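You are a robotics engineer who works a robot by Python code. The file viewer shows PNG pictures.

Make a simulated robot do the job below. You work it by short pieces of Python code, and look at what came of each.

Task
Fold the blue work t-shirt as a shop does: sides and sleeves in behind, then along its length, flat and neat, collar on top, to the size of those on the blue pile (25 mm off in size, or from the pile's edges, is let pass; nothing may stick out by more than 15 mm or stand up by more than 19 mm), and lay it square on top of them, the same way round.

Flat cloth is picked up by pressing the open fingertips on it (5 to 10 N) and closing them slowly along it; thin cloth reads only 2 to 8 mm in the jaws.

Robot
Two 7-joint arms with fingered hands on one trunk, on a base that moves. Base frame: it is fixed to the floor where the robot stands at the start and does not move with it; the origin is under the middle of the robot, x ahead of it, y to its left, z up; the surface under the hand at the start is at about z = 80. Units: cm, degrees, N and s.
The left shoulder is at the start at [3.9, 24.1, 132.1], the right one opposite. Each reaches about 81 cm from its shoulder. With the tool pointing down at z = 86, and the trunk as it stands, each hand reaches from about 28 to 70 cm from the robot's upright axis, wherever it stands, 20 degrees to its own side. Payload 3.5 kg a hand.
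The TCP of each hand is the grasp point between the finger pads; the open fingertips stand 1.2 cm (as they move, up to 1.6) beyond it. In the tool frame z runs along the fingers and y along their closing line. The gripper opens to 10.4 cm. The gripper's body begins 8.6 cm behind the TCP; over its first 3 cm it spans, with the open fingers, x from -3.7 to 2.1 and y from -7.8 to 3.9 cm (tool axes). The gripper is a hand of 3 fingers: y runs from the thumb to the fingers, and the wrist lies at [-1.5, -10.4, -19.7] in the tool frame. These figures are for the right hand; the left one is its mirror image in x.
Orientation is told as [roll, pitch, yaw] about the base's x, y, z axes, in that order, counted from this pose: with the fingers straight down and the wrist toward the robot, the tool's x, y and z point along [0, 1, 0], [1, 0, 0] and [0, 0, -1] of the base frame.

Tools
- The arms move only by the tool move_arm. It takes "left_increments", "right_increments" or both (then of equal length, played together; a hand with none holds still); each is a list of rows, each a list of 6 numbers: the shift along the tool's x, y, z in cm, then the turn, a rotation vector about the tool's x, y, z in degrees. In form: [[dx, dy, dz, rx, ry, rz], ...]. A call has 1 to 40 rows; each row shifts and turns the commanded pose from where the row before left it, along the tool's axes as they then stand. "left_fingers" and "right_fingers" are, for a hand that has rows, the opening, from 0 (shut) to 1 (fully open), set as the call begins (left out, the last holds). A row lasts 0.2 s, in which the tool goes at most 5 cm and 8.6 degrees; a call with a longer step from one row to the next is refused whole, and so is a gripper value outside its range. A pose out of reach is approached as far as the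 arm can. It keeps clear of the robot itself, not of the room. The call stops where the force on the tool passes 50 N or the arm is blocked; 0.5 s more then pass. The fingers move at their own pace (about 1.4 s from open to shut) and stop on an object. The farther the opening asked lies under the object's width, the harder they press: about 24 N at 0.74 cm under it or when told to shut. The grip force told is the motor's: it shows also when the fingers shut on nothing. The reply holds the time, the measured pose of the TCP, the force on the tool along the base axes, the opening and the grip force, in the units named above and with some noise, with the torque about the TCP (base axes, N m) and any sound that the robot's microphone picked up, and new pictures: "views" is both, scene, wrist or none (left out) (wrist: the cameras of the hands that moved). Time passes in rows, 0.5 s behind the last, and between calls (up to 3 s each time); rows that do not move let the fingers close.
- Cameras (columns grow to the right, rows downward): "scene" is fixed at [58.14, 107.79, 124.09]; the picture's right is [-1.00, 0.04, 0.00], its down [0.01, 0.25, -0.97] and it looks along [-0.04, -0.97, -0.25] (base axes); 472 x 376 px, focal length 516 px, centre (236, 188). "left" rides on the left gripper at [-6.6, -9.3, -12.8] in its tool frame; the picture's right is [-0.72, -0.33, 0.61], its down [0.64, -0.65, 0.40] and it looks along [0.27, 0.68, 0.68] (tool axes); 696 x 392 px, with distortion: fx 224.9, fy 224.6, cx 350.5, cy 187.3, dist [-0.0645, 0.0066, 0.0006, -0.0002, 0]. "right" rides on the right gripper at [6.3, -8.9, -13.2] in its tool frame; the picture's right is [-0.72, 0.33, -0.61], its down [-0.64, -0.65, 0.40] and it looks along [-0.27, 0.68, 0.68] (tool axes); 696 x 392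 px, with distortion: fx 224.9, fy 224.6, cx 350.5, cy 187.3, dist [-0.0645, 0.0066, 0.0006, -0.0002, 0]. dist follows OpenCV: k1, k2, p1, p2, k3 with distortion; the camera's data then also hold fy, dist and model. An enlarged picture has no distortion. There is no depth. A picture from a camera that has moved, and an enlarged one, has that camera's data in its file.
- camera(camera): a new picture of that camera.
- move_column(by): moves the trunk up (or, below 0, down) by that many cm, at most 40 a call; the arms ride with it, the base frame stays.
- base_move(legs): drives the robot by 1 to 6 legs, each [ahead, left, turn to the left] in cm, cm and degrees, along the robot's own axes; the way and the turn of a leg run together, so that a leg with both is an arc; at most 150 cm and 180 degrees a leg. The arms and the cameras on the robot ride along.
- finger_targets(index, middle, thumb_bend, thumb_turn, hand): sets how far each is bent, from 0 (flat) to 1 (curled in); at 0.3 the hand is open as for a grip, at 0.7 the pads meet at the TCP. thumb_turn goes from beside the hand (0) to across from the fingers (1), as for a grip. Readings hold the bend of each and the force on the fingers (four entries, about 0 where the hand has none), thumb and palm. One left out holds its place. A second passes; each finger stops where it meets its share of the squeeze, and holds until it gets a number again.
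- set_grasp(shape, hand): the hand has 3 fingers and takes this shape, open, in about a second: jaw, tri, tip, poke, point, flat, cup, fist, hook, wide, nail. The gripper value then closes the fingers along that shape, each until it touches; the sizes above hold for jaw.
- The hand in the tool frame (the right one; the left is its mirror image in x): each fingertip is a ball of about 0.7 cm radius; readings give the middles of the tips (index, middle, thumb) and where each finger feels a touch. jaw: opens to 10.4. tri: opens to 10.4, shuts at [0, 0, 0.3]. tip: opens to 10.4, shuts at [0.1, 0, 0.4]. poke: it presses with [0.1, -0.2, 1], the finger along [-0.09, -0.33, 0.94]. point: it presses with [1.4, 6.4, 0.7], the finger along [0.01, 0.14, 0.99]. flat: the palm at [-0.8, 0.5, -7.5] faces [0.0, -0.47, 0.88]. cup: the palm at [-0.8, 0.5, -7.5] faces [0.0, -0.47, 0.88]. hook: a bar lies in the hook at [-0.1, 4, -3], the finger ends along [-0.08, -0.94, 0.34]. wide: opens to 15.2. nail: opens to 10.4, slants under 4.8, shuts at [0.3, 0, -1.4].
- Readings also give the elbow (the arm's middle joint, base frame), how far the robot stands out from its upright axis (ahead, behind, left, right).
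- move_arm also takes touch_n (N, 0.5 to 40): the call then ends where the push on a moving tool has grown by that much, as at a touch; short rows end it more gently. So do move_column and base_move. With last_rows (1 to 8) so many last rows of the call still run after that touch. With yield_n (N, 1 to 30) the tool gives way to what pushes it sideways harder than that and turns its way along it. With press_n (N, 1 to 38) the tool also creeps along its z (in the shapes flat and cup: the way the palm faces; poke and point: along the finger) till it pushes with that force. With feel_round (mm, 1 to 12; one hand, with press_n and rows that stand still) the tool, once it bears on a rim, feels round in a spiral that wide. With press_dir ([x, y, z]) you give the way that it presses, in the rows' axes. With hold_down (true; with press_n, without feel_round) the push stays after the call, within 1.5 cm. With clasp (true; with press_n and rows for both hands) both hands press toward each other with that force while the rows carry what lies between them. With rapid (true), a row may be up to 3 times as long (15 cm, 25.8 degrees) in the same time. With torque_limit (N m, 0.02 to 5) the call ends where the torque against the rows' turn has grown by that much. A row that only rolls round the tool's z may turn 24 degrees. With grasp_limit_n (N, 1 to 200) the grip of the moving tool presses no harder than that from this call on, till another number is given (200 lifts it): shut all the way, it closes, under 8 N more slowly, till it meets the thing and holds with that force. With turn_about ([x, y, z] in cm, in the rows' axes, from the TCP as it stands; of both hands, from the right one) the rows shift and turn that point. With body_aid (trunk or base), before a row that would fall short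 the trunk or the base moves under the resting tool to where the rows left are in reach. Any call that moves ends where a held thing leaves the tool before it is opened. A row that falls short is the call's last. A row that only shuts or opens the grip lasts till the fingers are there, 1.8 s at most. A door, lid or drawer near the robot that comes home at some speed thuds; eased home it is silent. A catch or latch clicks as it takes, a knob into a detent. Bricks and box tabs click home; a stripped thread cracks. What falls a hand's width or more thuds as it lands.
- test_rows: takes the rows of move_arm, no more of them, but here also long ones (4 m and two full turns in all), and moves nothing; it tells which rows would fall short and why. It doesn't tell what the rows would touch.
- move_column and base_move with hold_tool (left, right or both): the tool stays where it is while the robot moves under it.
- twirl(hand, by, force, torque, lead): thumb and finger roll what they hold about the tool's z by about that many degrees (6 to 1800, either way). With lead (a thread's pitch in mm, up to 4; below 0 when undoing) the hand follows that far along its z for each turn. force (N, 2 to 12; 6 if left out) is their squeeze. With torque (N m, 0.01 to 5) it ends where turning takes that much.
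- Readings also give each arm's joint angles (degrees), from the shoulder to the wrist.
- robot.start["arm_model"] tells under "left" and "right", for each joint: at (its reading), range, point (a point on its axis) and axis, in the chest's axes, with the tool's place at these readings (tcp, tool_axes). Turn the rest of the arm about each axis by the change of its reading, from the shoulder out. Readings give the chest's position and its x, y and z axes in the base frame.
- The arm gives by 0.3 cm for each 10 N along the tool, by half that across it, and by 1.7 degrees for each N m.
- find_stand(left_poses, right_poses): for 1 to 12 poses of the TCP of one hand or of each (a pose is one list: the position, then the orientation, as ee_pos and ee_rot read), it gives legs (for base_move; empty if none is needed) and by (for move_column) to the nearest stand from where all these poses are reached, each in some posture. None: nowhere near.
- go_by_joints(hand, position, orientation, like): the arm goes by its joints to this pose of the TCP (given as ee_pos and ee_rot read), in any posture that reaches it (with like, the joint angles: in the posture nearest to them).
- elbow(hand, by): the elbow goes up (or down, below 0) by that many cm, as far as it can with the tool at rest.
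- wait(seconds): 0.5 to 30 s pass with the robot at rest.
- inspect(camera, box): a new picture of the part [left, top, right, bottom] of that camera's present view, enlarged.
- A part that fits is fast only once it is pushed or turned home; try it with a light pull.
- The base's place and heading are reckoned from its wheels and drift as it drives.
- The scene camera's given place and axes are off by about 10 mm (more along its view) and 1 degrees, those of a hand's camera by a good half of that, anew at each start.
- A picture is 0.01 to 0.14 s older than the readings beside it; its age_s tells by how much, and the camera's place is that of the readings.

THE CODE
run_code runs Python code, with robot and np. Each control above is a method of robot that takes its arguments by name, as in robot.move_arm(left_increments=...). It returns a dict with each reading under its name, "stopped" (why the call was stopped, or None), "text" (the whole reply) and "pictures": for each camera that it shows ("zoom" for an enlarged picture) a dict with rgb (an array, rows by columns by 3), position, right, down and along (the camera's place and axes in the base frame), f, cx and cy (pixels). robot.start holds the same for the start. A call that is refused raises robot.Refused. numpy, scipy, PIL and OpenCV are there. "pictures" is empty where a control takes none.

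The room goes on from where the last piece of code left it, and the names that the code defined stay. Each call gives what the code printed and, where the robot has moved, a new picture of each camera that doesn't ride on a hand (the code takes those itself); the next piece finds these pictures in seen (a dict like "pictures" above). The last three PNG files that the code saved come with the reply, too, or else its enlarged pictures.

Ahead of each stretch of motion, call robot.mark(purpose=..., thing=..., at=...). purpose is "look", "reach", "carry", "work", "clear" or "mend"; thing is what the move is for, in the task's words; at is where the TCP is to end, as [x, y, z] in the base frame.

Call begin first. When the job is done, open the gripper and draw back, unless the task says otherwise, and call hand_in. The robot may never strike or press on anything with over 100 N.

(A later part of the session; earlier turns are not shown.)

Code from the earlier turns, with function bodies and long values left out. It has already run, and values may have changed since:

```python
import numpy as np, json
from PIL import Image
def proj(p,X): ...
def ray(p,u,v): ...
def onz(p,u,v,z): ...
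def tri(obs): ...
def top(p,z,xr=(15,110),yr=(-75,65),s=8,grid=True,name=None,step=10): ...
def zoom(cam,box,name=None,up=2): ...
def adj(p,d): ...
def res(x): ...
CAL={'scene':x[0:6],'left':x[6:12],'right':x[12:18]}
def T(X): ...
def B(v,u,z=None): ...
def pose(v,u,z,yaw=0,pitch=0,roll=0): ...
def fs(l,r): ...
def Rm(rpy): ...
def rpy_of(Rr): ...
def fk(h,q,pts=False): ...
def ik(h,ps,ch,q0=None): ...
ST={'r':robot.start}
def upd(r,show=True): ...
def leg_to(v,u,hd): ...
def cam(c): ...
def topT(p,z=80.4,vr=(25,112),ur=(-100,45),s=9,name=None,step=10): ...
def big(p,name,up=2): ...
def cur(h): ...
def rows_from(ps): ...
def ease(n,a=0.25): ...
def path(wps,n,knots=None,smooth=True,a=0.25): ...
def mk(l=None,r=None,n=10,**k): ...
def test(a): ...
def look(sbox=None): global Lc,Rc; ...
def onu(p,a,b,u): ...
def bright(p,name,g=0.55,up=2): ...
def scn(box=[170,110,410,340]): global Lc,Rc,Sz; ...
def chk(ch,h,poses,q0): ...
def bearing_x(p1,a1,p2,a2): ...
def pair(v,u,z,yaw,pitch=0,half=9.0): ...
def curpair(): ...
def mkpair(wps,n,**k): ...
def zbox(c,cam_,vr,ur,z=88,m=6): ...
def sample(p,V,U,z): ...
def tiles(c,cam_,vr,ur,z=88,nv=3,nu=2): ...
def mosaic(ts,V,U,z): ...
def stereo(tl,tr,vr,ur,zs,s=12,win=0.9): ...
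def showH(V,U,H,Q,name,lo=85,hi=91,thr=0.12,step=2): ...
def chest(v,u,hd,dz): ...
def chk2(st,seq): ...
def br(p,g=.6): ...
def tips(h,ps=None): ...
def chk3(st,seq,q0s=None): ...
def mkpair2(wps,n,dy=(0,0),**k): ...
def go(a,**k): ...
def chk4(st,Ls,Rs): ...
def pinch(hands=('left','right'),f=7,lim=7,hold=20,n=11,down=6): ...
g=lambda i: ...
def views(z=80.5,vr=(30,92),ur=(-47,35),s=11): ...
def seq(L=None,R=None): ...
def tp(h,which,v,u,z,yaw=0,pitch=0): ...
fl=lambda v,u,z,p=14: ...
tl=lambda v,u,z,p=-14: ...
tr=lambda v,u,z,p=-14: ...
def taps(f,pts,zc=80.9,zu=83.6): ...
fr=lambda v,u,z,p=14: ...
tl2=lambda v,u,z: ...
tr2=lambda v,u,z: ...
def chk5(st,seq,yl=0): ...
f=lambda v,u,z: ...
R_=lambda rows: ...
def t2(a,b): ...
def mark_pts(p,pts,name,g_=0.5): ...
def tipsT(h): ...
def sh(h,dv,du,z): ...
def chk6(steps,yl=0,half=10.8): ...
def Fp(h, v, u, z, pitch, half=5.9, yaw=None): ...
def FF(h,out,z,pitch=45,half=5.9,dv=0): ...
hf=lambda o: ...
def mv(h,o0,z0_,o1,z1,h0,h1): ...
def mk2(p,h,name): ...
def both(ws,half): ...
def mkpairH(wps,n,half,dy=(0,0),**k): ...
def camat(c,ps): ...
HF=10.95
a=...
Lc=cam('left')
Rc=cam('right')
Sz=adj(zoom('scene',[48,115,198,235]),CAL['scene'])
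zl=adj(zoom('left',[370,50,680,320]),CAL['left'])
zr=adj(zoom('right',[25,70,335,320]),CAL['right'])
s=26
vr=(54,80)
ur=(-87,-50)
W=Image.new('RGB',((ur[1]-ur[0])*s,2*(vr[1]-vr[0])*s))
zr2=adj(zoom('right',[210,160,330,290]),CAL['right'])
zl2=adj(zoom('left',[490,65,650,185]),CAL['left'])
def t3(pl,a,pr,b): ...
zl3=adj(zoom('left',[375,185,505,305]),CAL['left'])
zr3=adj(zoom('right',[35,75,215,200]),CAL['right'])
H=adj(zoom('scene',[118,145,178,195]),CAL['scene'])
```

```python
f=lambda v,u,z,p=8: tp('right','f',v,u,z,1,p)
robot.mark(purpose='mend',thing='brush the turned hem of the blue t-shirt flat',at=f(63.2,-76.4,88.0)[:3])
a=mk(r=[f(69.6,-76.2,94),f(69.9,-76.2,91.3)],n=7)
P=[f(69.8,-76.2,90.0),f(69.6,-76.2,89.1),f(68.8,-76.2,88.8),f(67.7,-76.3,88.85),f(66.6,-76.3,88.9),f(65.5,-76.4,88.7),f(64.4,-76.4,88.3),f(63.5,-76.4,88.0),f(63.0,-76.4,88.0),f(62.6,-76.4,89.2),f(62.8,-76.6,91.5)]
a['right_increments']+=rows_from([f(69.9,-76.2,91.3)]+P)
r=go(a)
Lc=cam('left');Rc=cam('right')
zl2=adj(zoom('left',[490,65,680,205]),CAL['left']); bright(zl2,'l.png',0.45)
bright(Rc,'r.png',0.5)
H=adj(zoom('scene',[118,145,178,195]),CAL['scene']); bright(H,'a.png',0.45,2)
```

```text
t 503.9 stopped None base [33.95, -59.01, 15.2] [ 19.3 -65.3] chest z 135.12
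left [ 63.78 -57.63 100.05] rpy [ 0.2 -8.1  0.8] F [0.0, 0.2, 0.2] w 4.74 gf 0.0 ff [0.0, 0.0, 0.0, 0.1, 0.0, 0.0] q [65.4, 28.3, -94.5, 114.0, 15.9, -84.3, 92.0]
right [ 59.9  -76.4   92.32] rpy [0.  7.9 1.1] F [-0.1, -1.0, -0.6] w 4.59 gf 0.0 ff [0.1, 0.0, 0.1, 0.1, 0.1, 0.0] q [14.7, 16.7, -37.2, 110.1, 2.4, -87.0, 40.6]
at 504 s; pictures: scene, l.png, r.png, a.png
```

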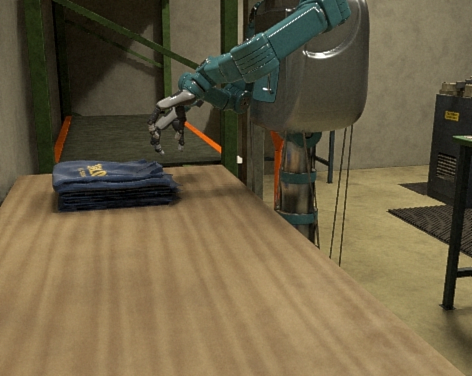

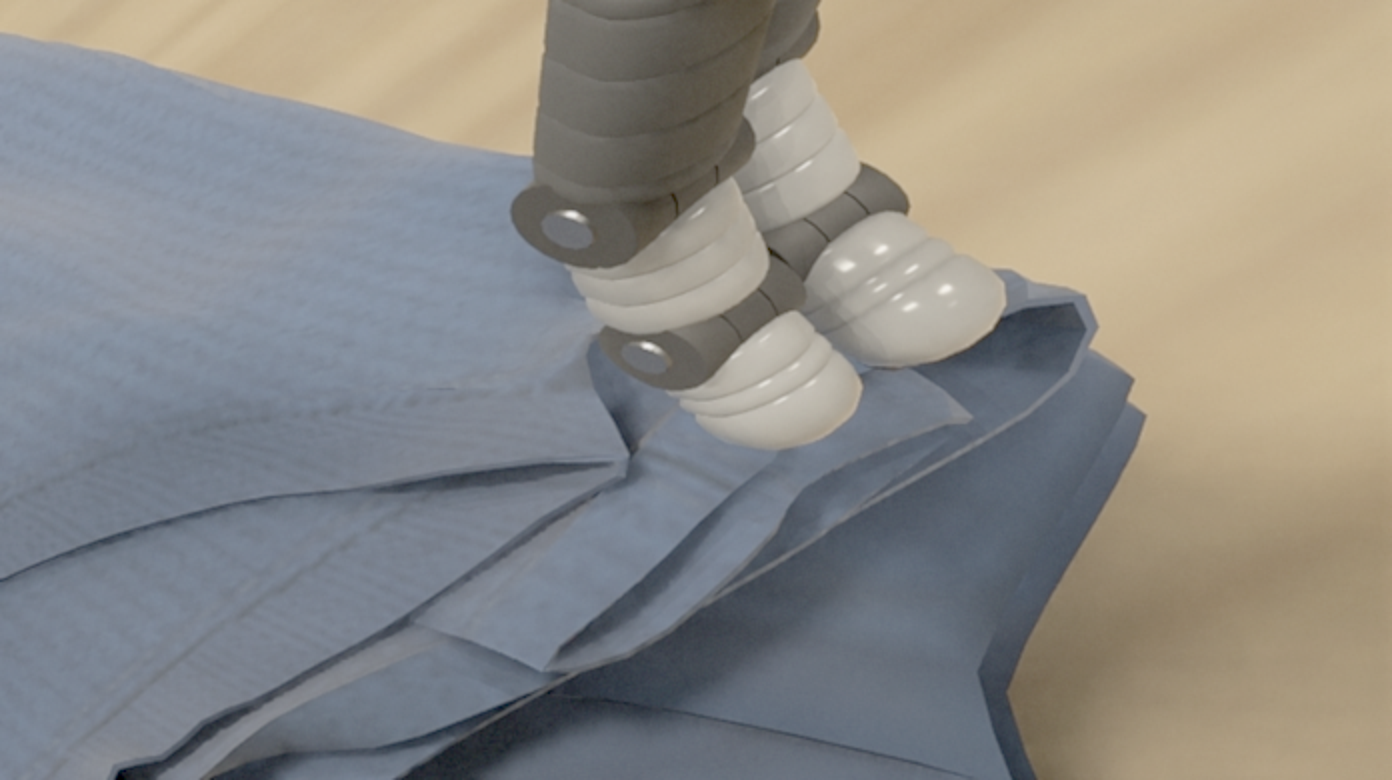

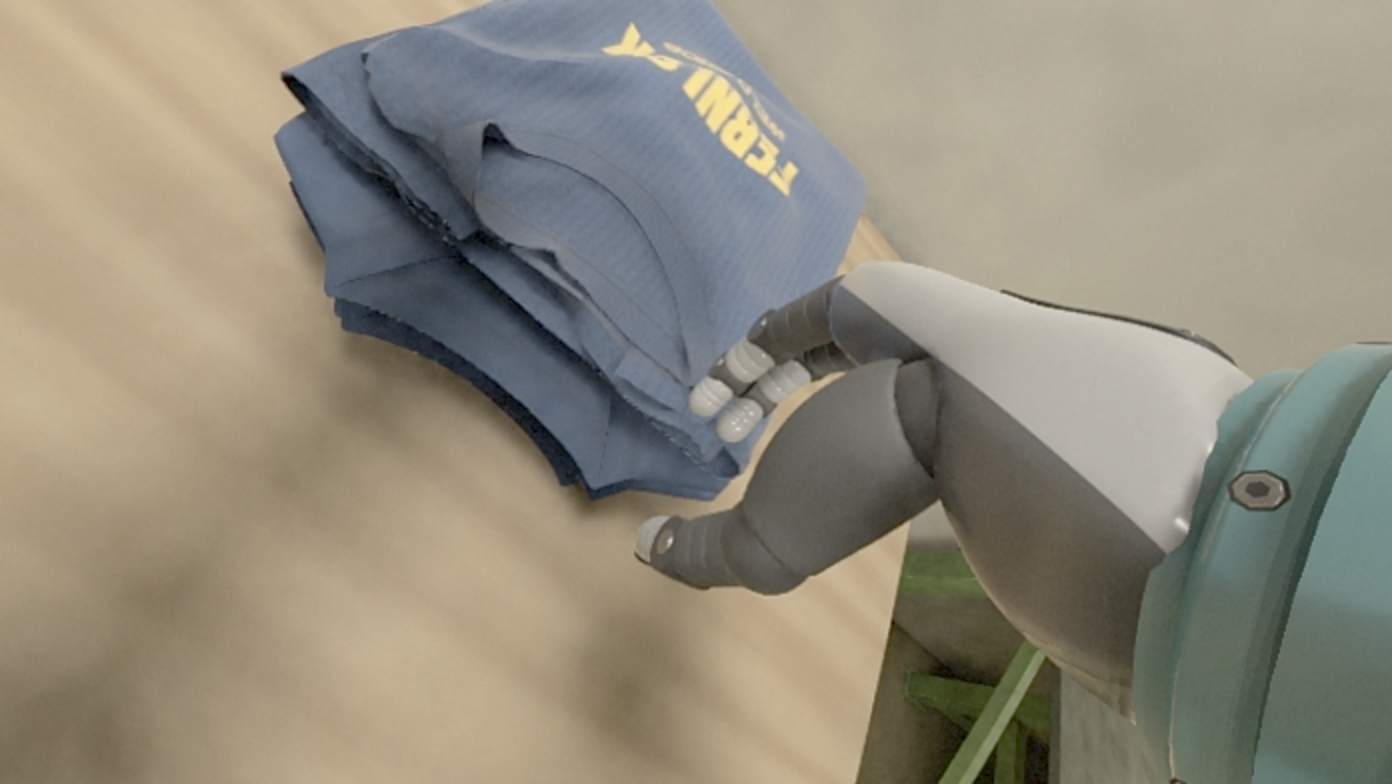

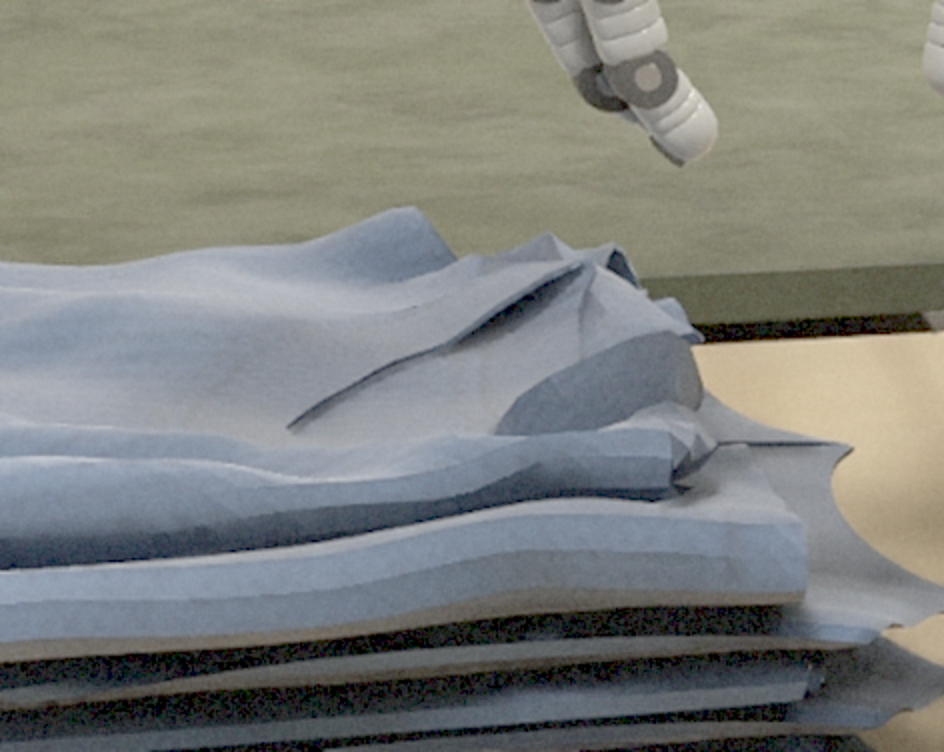

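```python
zl=adj(zoom('left',[370,50,680,320]),CAL['left']); zr=adj(zoom('right',[120,0,440,260]),CAL['right'])
s=26; vr=(54,80); ur=(-87,-50)
W=Image.new('RGB',((ur[1]-ur[0])*s,2*(vr[1]-vr[0])*s))
W.paste(g(topT(zl,88.5,vr,ur,s,None,5)),(0,0)); W.paste(g(topT(zr,88.5,vr,ur,s,None,5)),(0,(vr[1]-vr[0])*s)); W.save('a.png')
bright(zl,'l.png',0.45); bright(zr,'r.png',0.45)
```

```text
at 504 s; pictures: a.png, l.png, r.png
```

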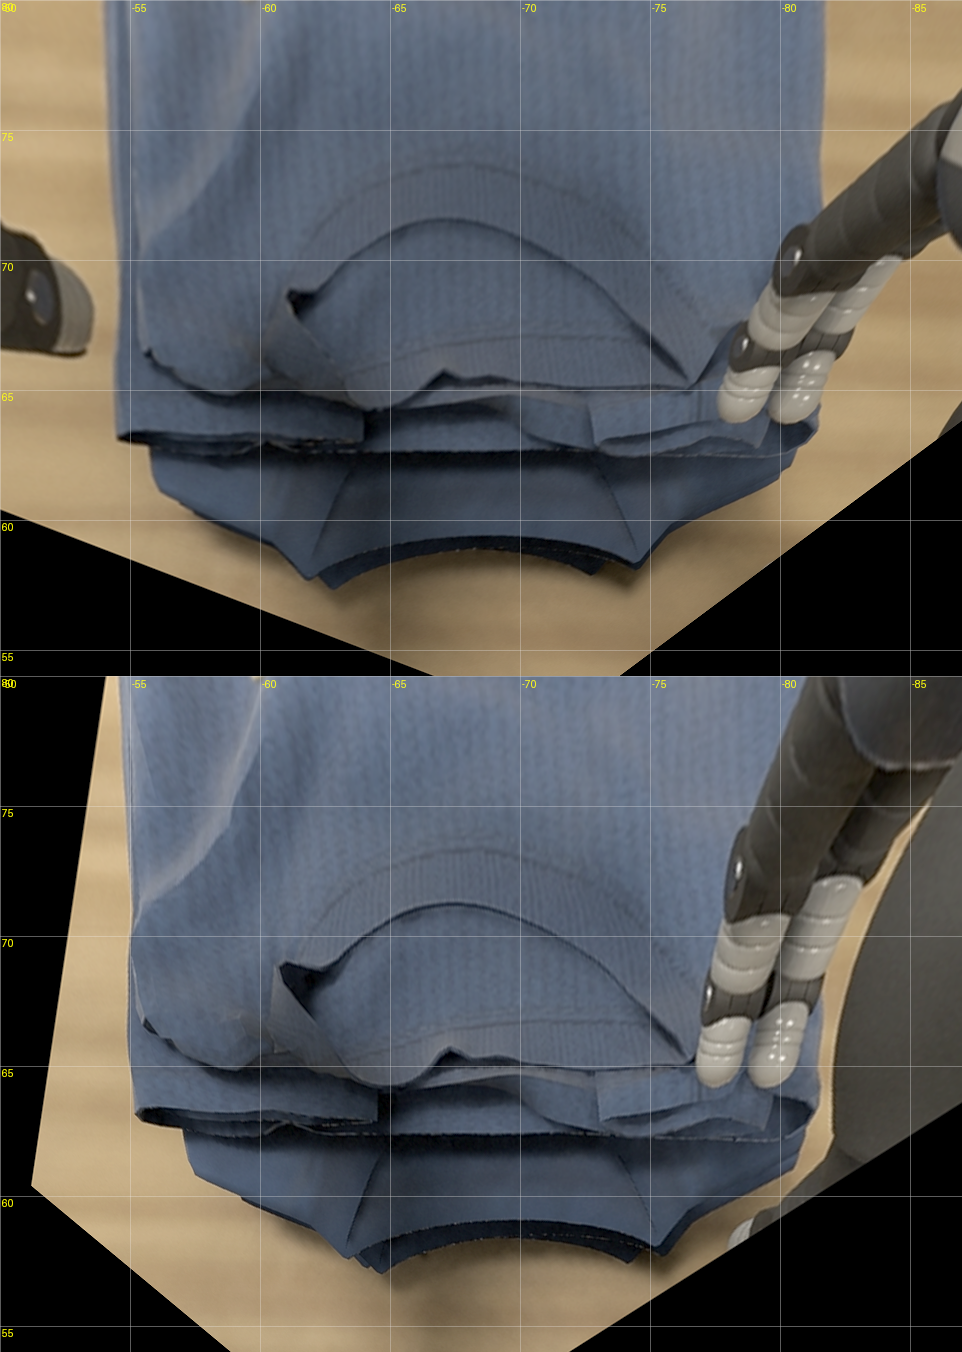

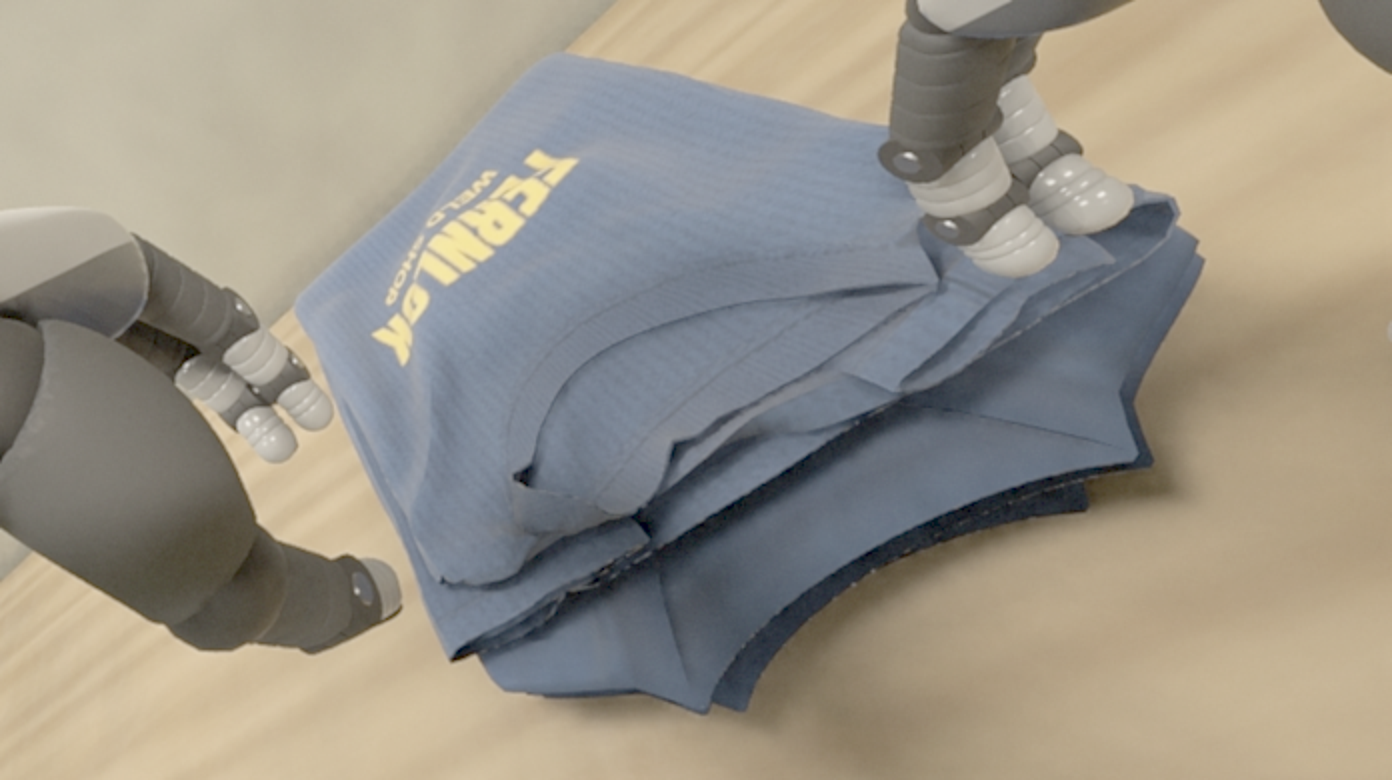

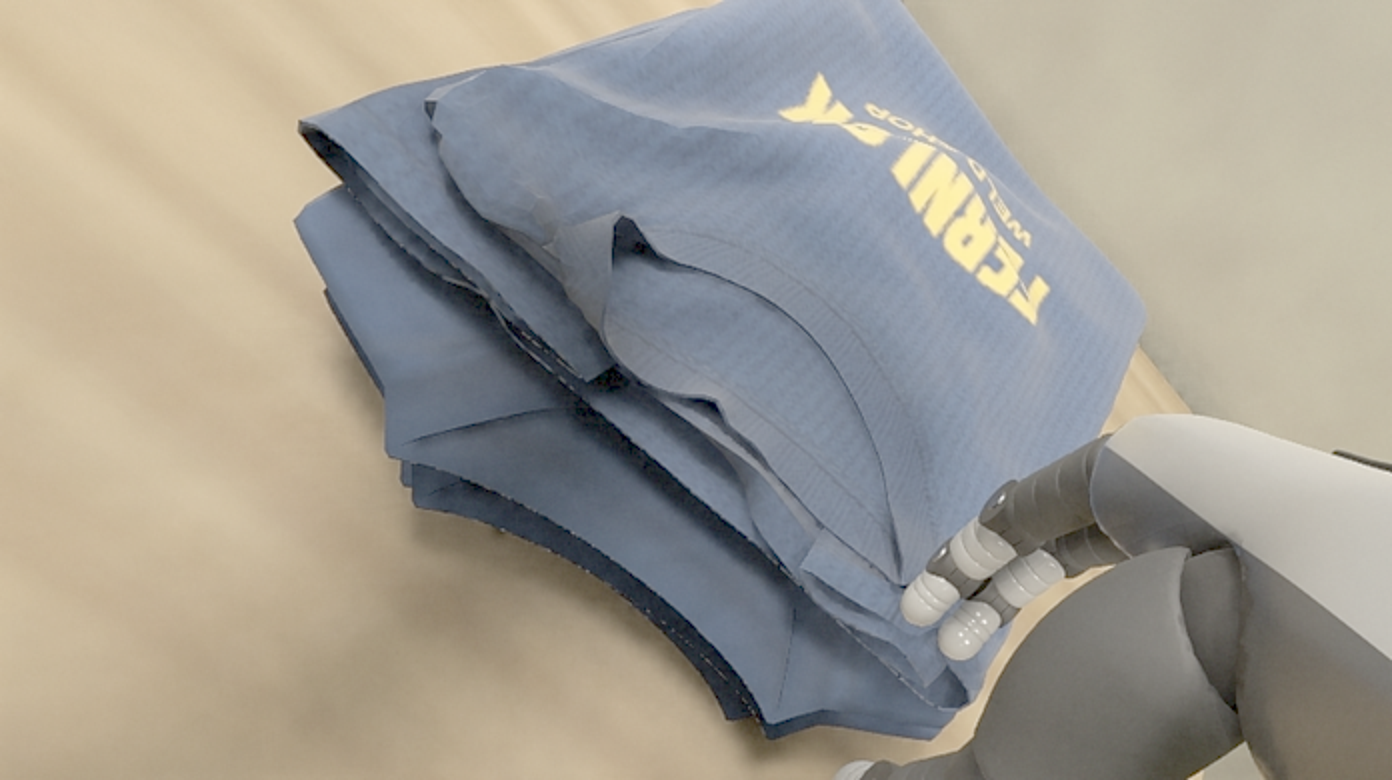

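```python
fl=lambda v,u,z,p=8: tp('left','f',v,u,z,1,p)
fr=lambda v,u,z,p=8: tp('right','f',v,u,z,1,p)
robot.mark(purpose='mend',thing='brush the collar of the blue t-shirt flat',at=fl(63,-61,88.4)[:3])
PL=path([cur('left'),fl(69.8,-60.3,95),fl(70.3,-60.7,91.3)],8)[1:]
PL+=[fl(70.2,-60.7,90.0),fl(70.0,-60.7,89.2),fl(69.2,-60.7,89.05),fl(68.1,-60.7,89.1),fl(67.0,-60.7,89.1),fl(65.9,-60.7,88.9),fl(64.8,-60.8,88.6),fl(63.8,-60.8,88.35),fl(63.3,-60.8,88.3),fl(63.3,-60.6,89.6),fl(64.5,-59.6,92),fl(67,-58.3,93.5)]
PR=path([cur('right'),fr(66,-78,94),fr(70,-78.8,94)],8)[1:]
PR+=[PR[-1]]*(len(PL)-len(PR))
r=go(seq(PL,PR))
def look(z=88.5,vr=(54,80),ur=(-87,-50),s=26,bl=[330,0,696,330],br_=[0,0,380,330]):
    global Lc,Rc,zl,zr
    Lc=cam('left');Rc=cam('right')
    W=Image.new('RGB',((ur[1]-ur[0])*s,2*(vr[1]-vr[0])*s))
    zl=adj(zoom('left',bl),CAL['left']); zr=adj(zoom('right',br_),CAL['right'])
    W.paste(g(topT(Lc,z,vr,ur,s,None,5)),(0,0)); W.paste(g(topT(Rc,z,vr,ur,s,None,5)),(0,(vr[1]-vr[0])*s)); W.save('a.png')
look()
bright(Rc,'r.png',0.5)
Sz=adj(zoom('scene',[48,125,198,225]),CAL['scene']); bright(Sz,'s.png',0.45,2)
```

```text
t 508.4 stopped None base [33.95, -59.01, 15.2] [ 19.3 -65.3] chest z 135.07
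left [ 64.   -58.69  94.36] rpy [-0.1  8.2  1.1] F [-0.6, -0.2, 0.4] w 4.74 gf 0.0 ff [0.1, 0.0, 0.0, 0.1, 0.0, 0.0] q [63.8, 23.1, -91.9, 97.3, 33.1, -75.3, 82.5]
right [ 67.09 -78.58  94.73] rpy [0. 8. 1.] F [0.0, -0.8, -0.6] w 4.59 gf 0.0 ff [0.0, 0.1, 0.0, 0.0, 0.0, 0.0] q [25.3, 15.5, -32.5, 99.2, 9.4, -85.8, 34.2]
at 508 s; pictures: scene, a.png, r.png, s.png
```

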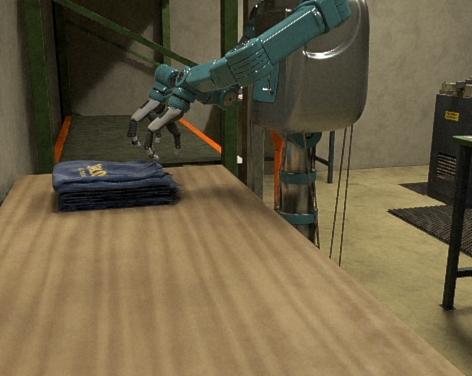

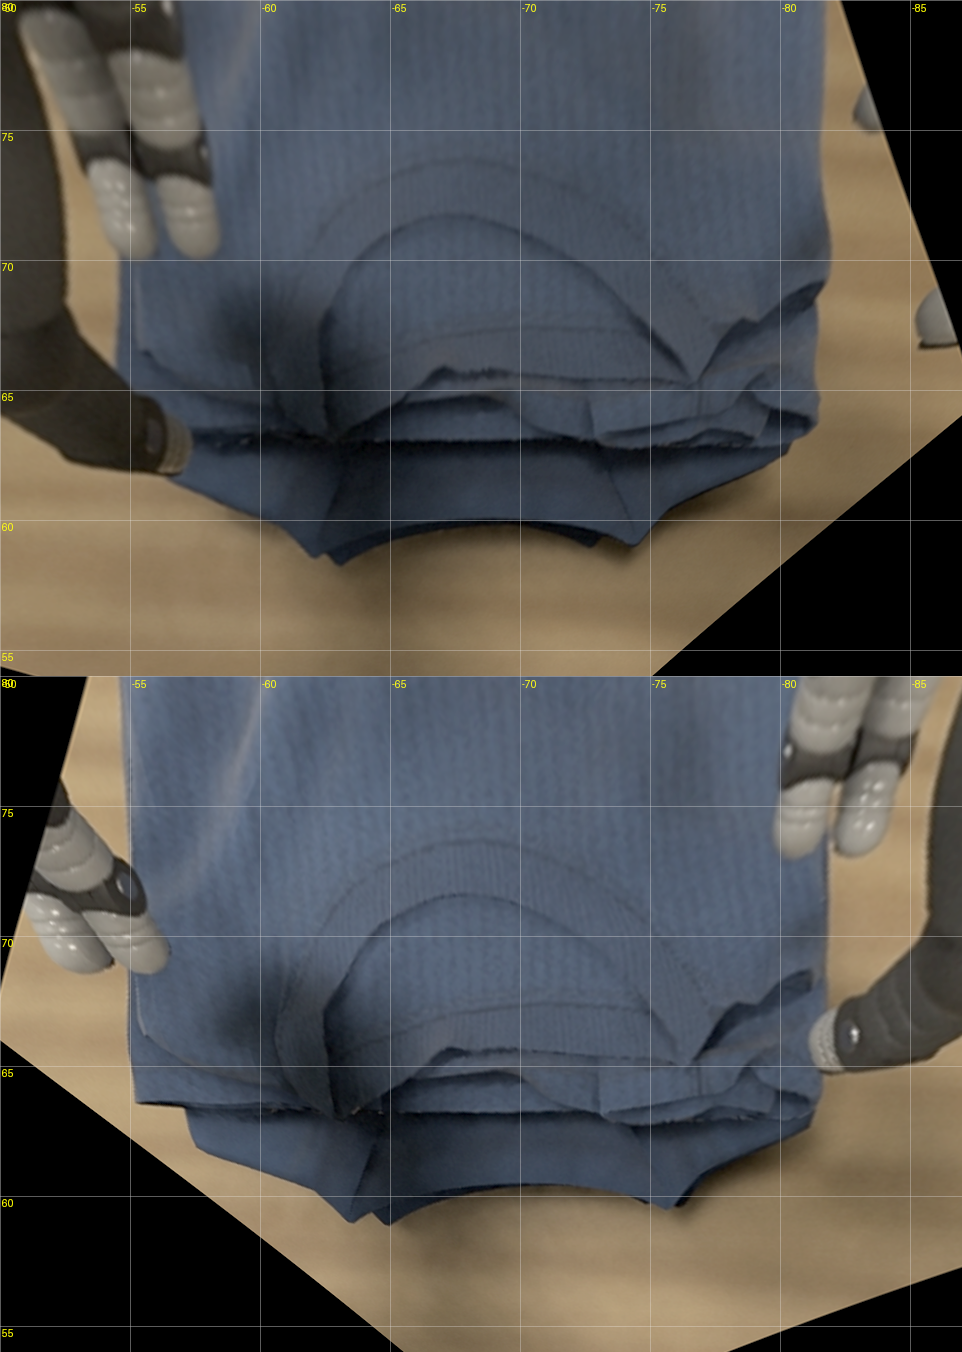

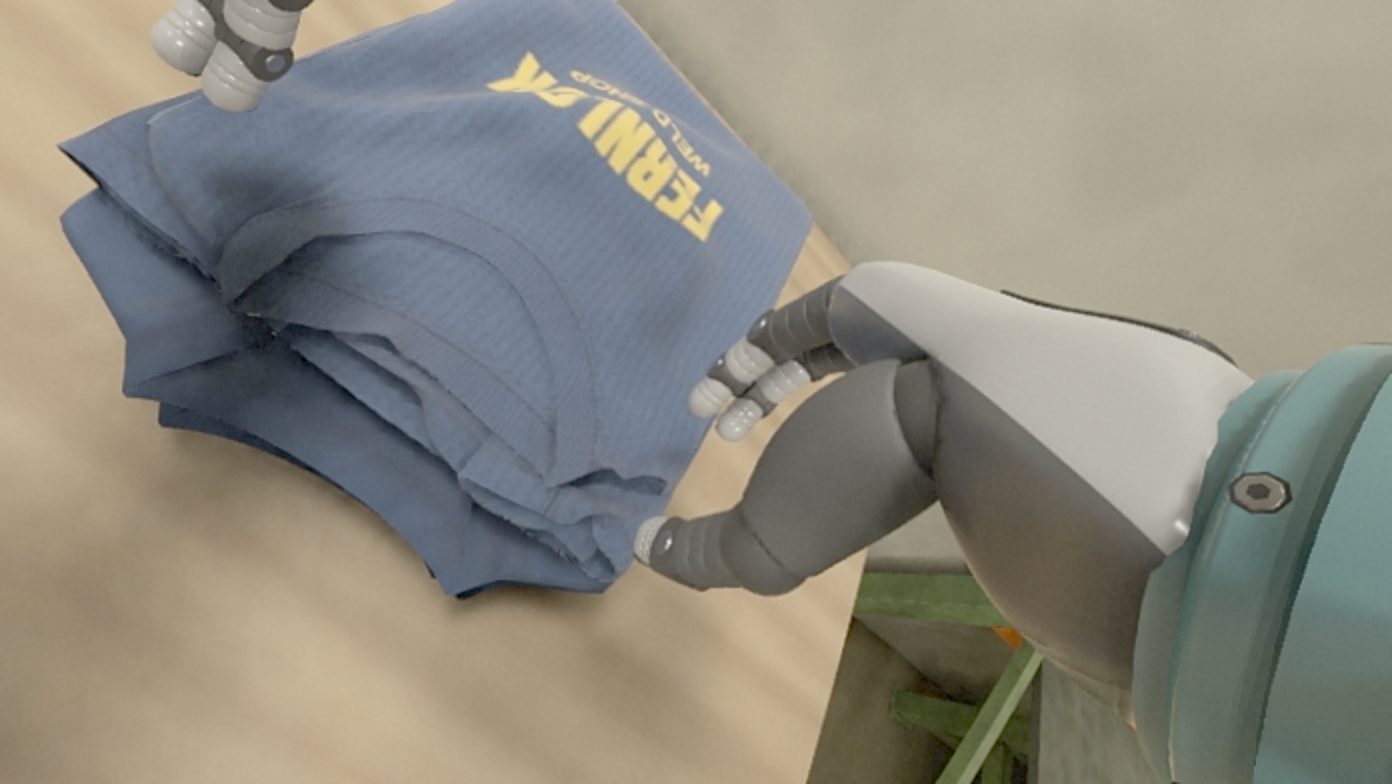

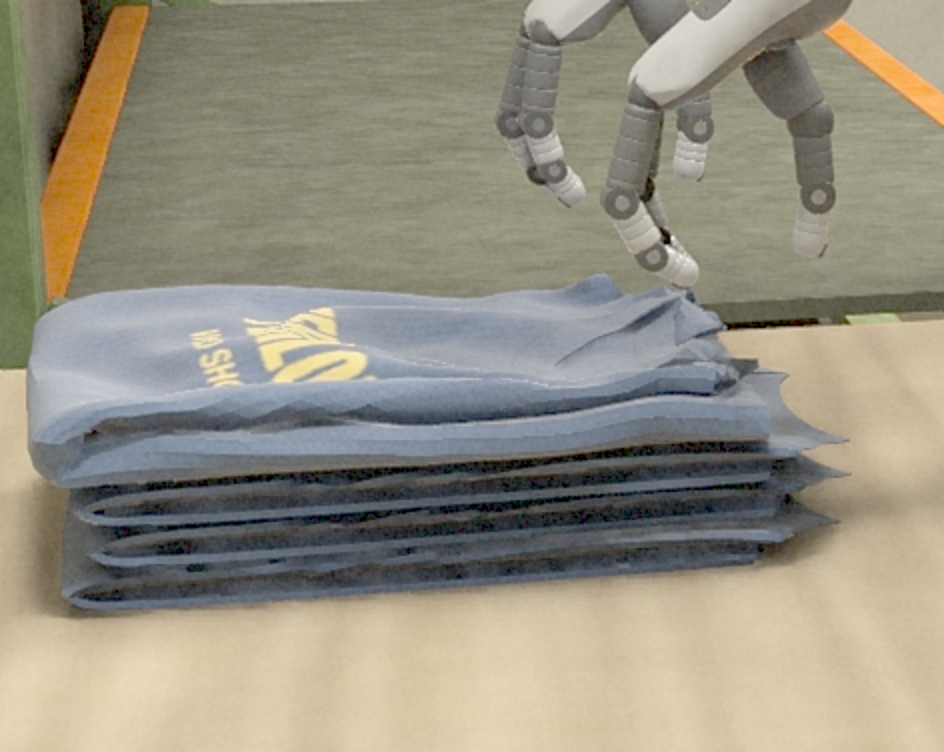

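```python
robot.mark(purpose='mend',thing='smooth the hem corner of the blue t-shirt',at=fr(64.2,-79.9,87.3)[:3])
PR=path([cur('right'),fr(67.0,-79.5,92),fr(66.5,-79.5,89.8)],5)[1:]
PR+=[fr(66.4,-79.5,88.7),fr(65.9,-79.6,88.25),fr(65.1,-79.7,88.05),fr(64.4,-79.8,87.8),fr(64.2,-79.8,87.2),fr(64.2,-79.8,87.2),fr(64.2,-79.8,88.6),fr(65.5,-79.3,91),fr(68.5,-78.6,92),fr(70.0,-78.4,91.3)]
r=go(seq(None,PR))
Lc=cam('left'); zl2=adj(zoom('left',[520,20,696,220]),CAL['left']); bright(zl2,'l.png',0.45)
Rc=cam('right'); zr2=adj(zoom('right',[200,170,380,320]),CAL['right']); bright(zr2,'r.png',0.45)
```

```text
t 511.9 stopped None base [33.95, -59.01, 15.2] [ 19.3 -65.3] chest z 135.17
left [ 63.99 -58.71  94.35] rpy [-0.1  8.1  1.1] F [-0.4, 0.2, 0.8] w 4.74 gf 0.0 ff [0.0, 0.0, 0.1, 0.0, 0.1, 0.0] q [63.7, 23.1, -92.0, 97.1, 32.9, -75.2, 82.6]
right [ 67.13 -78.28  92.11] rpy [0.  8.  1.1] F [0.1, -0.2, -0.4] w 4.7 gf 0.2 ff [0.1, 0.1, 0.0, 0.1, 0.0, 0.0] q [24.1, 14.9, -33.5, 95.0, 8.1, -80.9, 34.7]
at 512 s; pictures: scene, l.png, r.png
```

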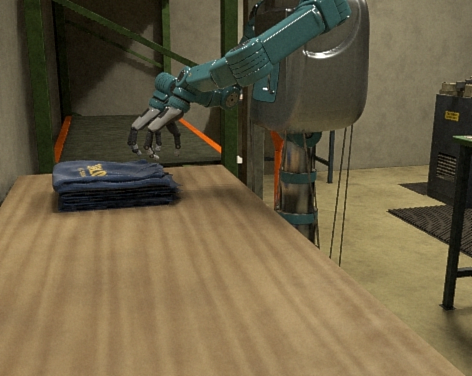

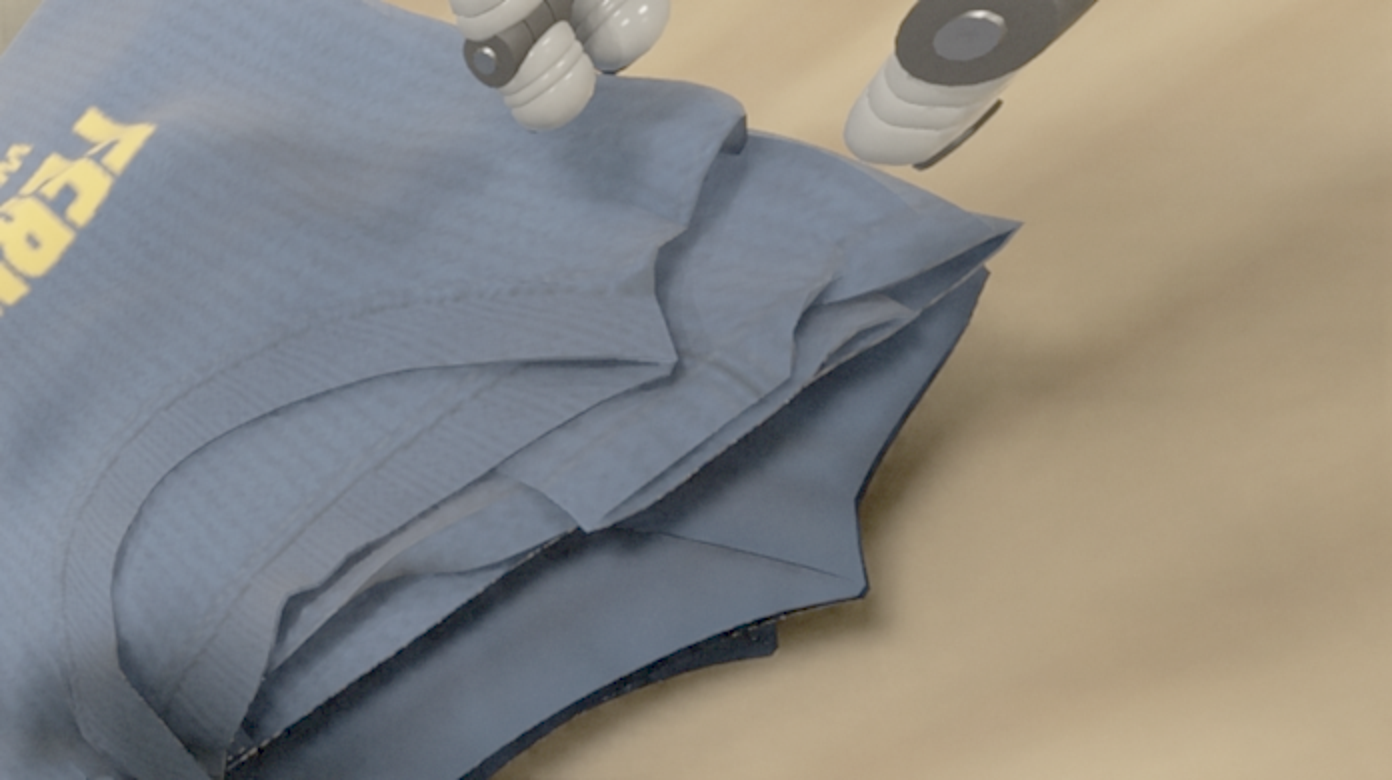

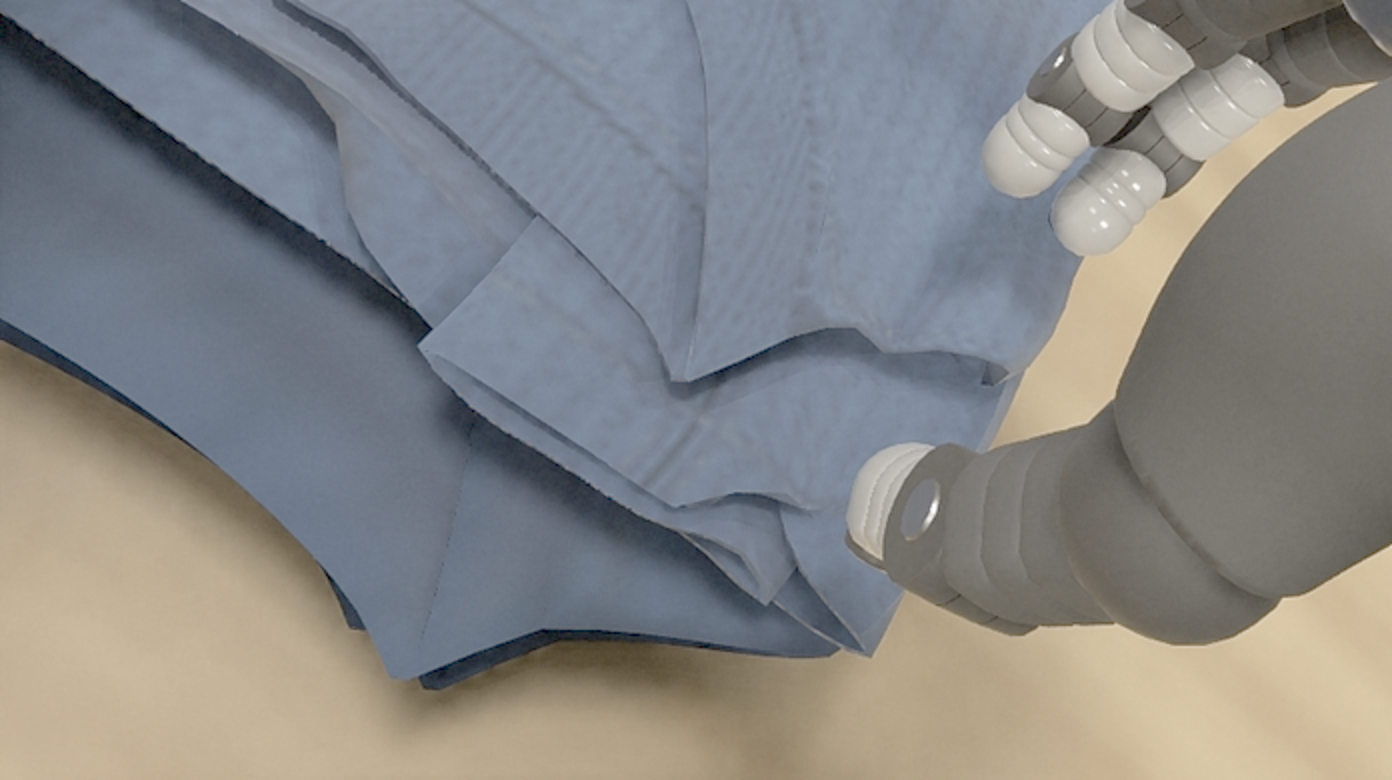

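```python
for k,a_,b_ in [('hem R',(1022,223),(871,657)),('shoulder R',(744,152),(988,385)),('tip R',(677,360),(683,380)),('flap R',(585,530),(418,346))]:
    print(k,t3(zl2,a_,zr2,b_))
robot.mark(purpose='work',thing='draw the collar half of the blue t-shirt over its hem',at=fr(67.8,-78.6,88.3)[:3])
F0=np.array(robot.wait(seconds=0.5)['right_ft_force']) if False else np.array(ST['r']['right_ft_force'])
PR=[fr(70,-78.4,90.0),fr(70,-78.4,88.9),fr(70,-78.4,88.3),fr(69.8,-78.4,88.3),fr(69.2,-78.45,88.3),fr(68.5,-78.5,88.3),fr(68.0,-78.6,88.3),fr(67.8,-78.6,88.3)]
r=go(seq(None,PR))
Lc=cam('left'); zl2=adj(zoom('left',[520,20,696,220]),CAL['left']); bright(zl2,'l.png',0.45)
Rc=cam('right'); zr2=adj(zoom('right',[200,130,420,320]),CAL['right']); bright(zr2,'r.png',0.45)
Sz=adj(zoom('scene',[48,125,198,225]),CAL['scene']); bright(Sz,'s.png',0.45,2)
```

```text
hem R (array([ 63.1, -81.8,  87.9]), [[3.0, 0.1], [0.3, -2.4]])
shoulder R (array([ 68.2, -81.4,  87.9]), [[2.1, 0.5], [0.7, -2.1]])
tip R (array([ 64.6, -76.2,  88.8]), [[2.5, 0.7], [1.0, -2.9]])
flap R (array([ 63.1, -72.9,  87.4]), [[2.7, 1.0], [1.5, -3.7]])
t 513.8 stopped None base [33.95, -59.01, 15.2] [ 19.3 -65.3] chest z 135.17
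left [ 64.01 -58.69  94.34] rpy [-0.1  8.2  1.1] F [0.0, 0.2, 1.0] w 4.74 gf 0.1 ff [0.0, 0.0, 0.0, 0.0, 0.0, 0.1] q [63.7, 23.1, -92.0, 97.1, 33.0, -75.2, 82.6]
right [ 64.9  -78.35  89.06] rpy [0.  8.  0.5] F [0.1, 0.0, -0.7] w 4.7 gf 0.0 ff [0.0, 0.1, 0.1, 0.1, 0.1, 0.0] q [19.1, 15.4, -34.3, 95.5, 5.2, -77.0, 36.6]
at 514 s; pictures: scene, l.png, r.png, s.png
```

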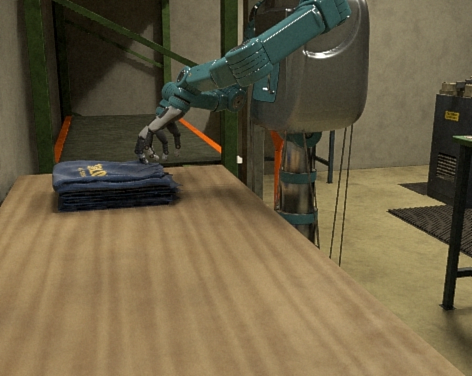

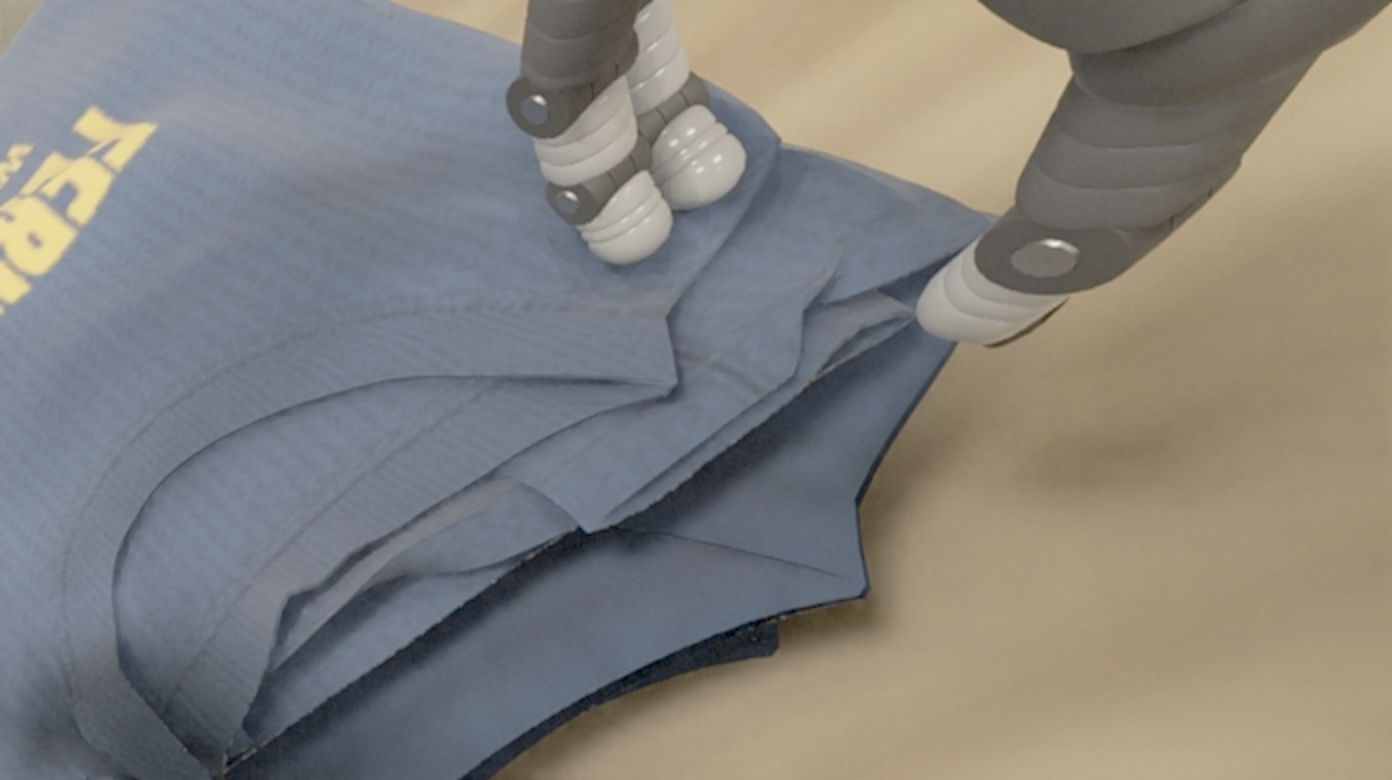

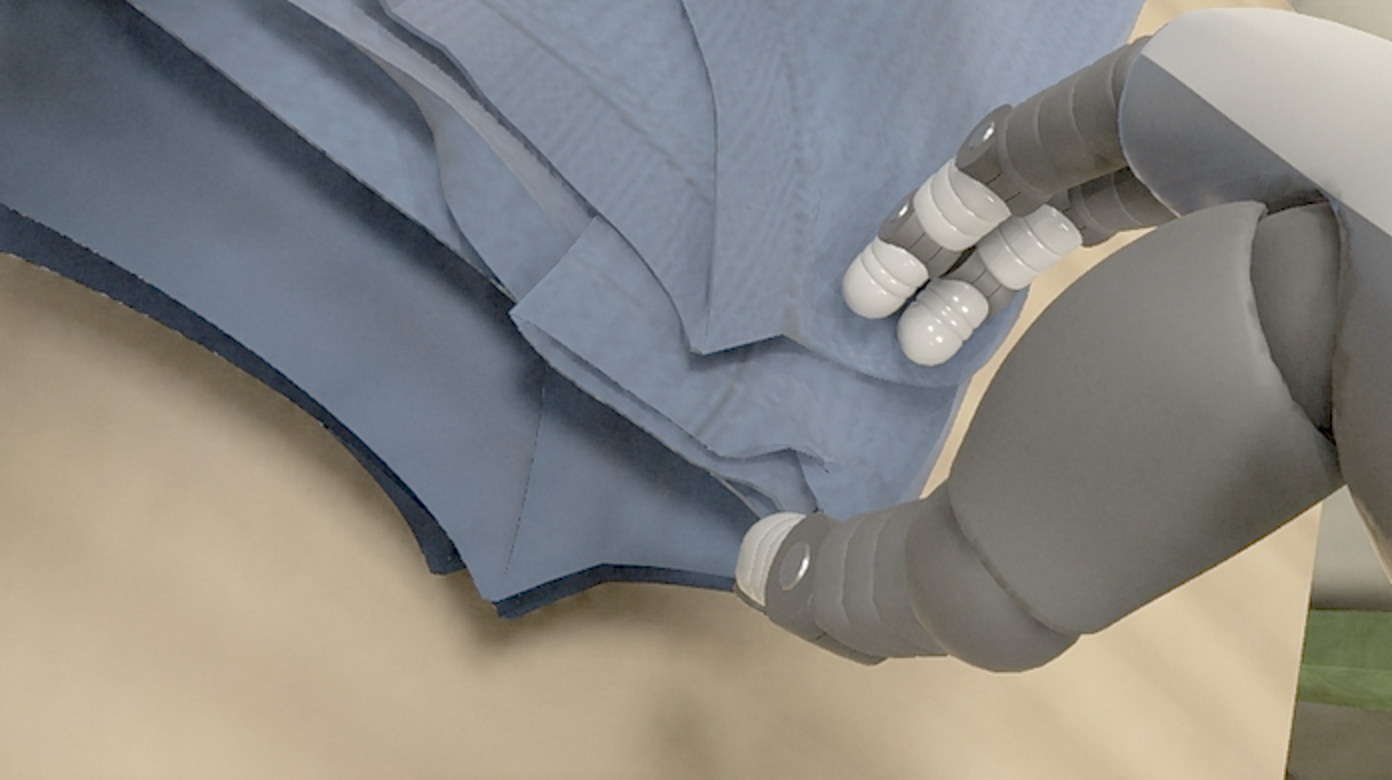

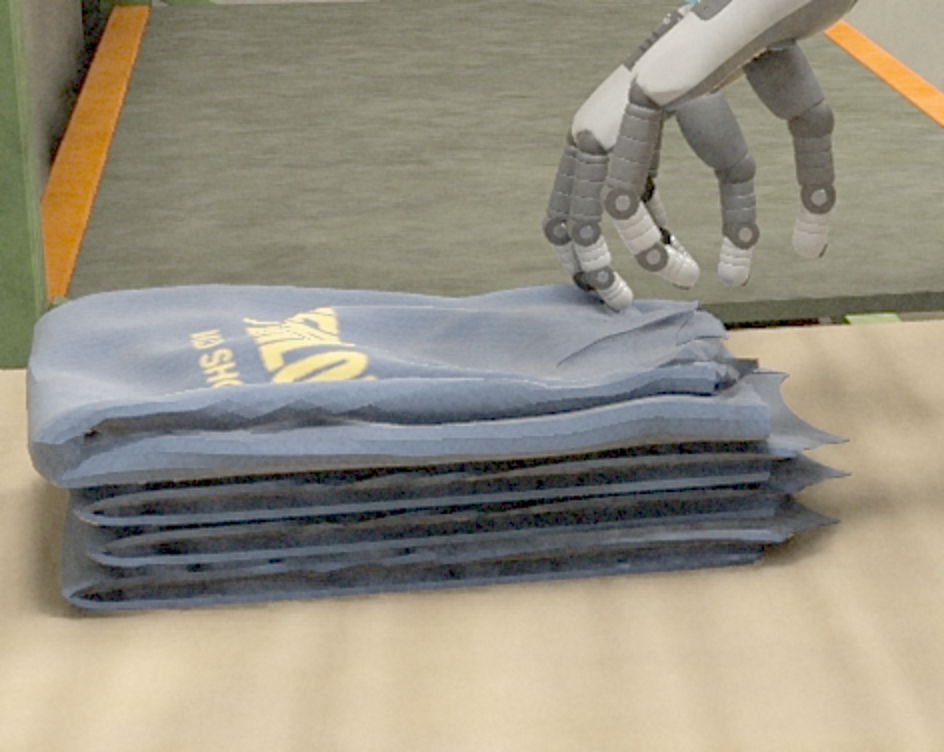

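```python
def Th(h,v,u,z,pitch=-45,half=2.3,yaw=1.0):
    o=np.array([0,-half-0.05,0.3]); p=pose(v,u,z,yaw,pitch); p[:3]=(np.array(p[:3])-Rm(p[3:])@o).tolist(); return p
UL,UR=-58.3,-78.6
robot.mark(purpose='reach',thing='the shoulders of the blue t-shirt on the pile',at=Th('right',68.5,UR,87.9)[:3])
c=cur('right'); up_=[*(np.array(c[:3])+[0,0,2.5]).tolist(),*c[3:]]
a=mk([Th('left',62.0,UL,92,-25),Th('left',62.6,UL,89.8)],[up_,Th('right',62.5,UR,91.5,-25),Th('right',64.0,UR,89.8)],12)
r=go(a,left_fingers=0.31,right_fingers=0.31)
Lc=cam('left');Rc=cam('right'); 
zl=adj(zoom('left',[300,60,640,330]),CAL['left']); zr=adj(zoom('right',[110,90,450,340]),CAL['right'])
bright(zl,'l.png',0.42); bright(zr,'r.png',0.42)
H=adj(zoom('scene',[118,145,178,195]),CAL['scene']); bright(H,'a.png',0.45,2)
print(tips('left'),tips('right'))
```

```text
Traceback (most recent call last):
  File "code184", line 8, in <module>
    r=go(a,left_fingers=0.31,right_fingers=0.31)
  File "code82", line 5, in go
    return upd(robot.move_arm(**a,**k))
               ~~~~~~~~~~~~~~^^^^^^^^^
Refused: row 6 steps farther than a row can; nothing moved
at 514 s; pictures: scene
```

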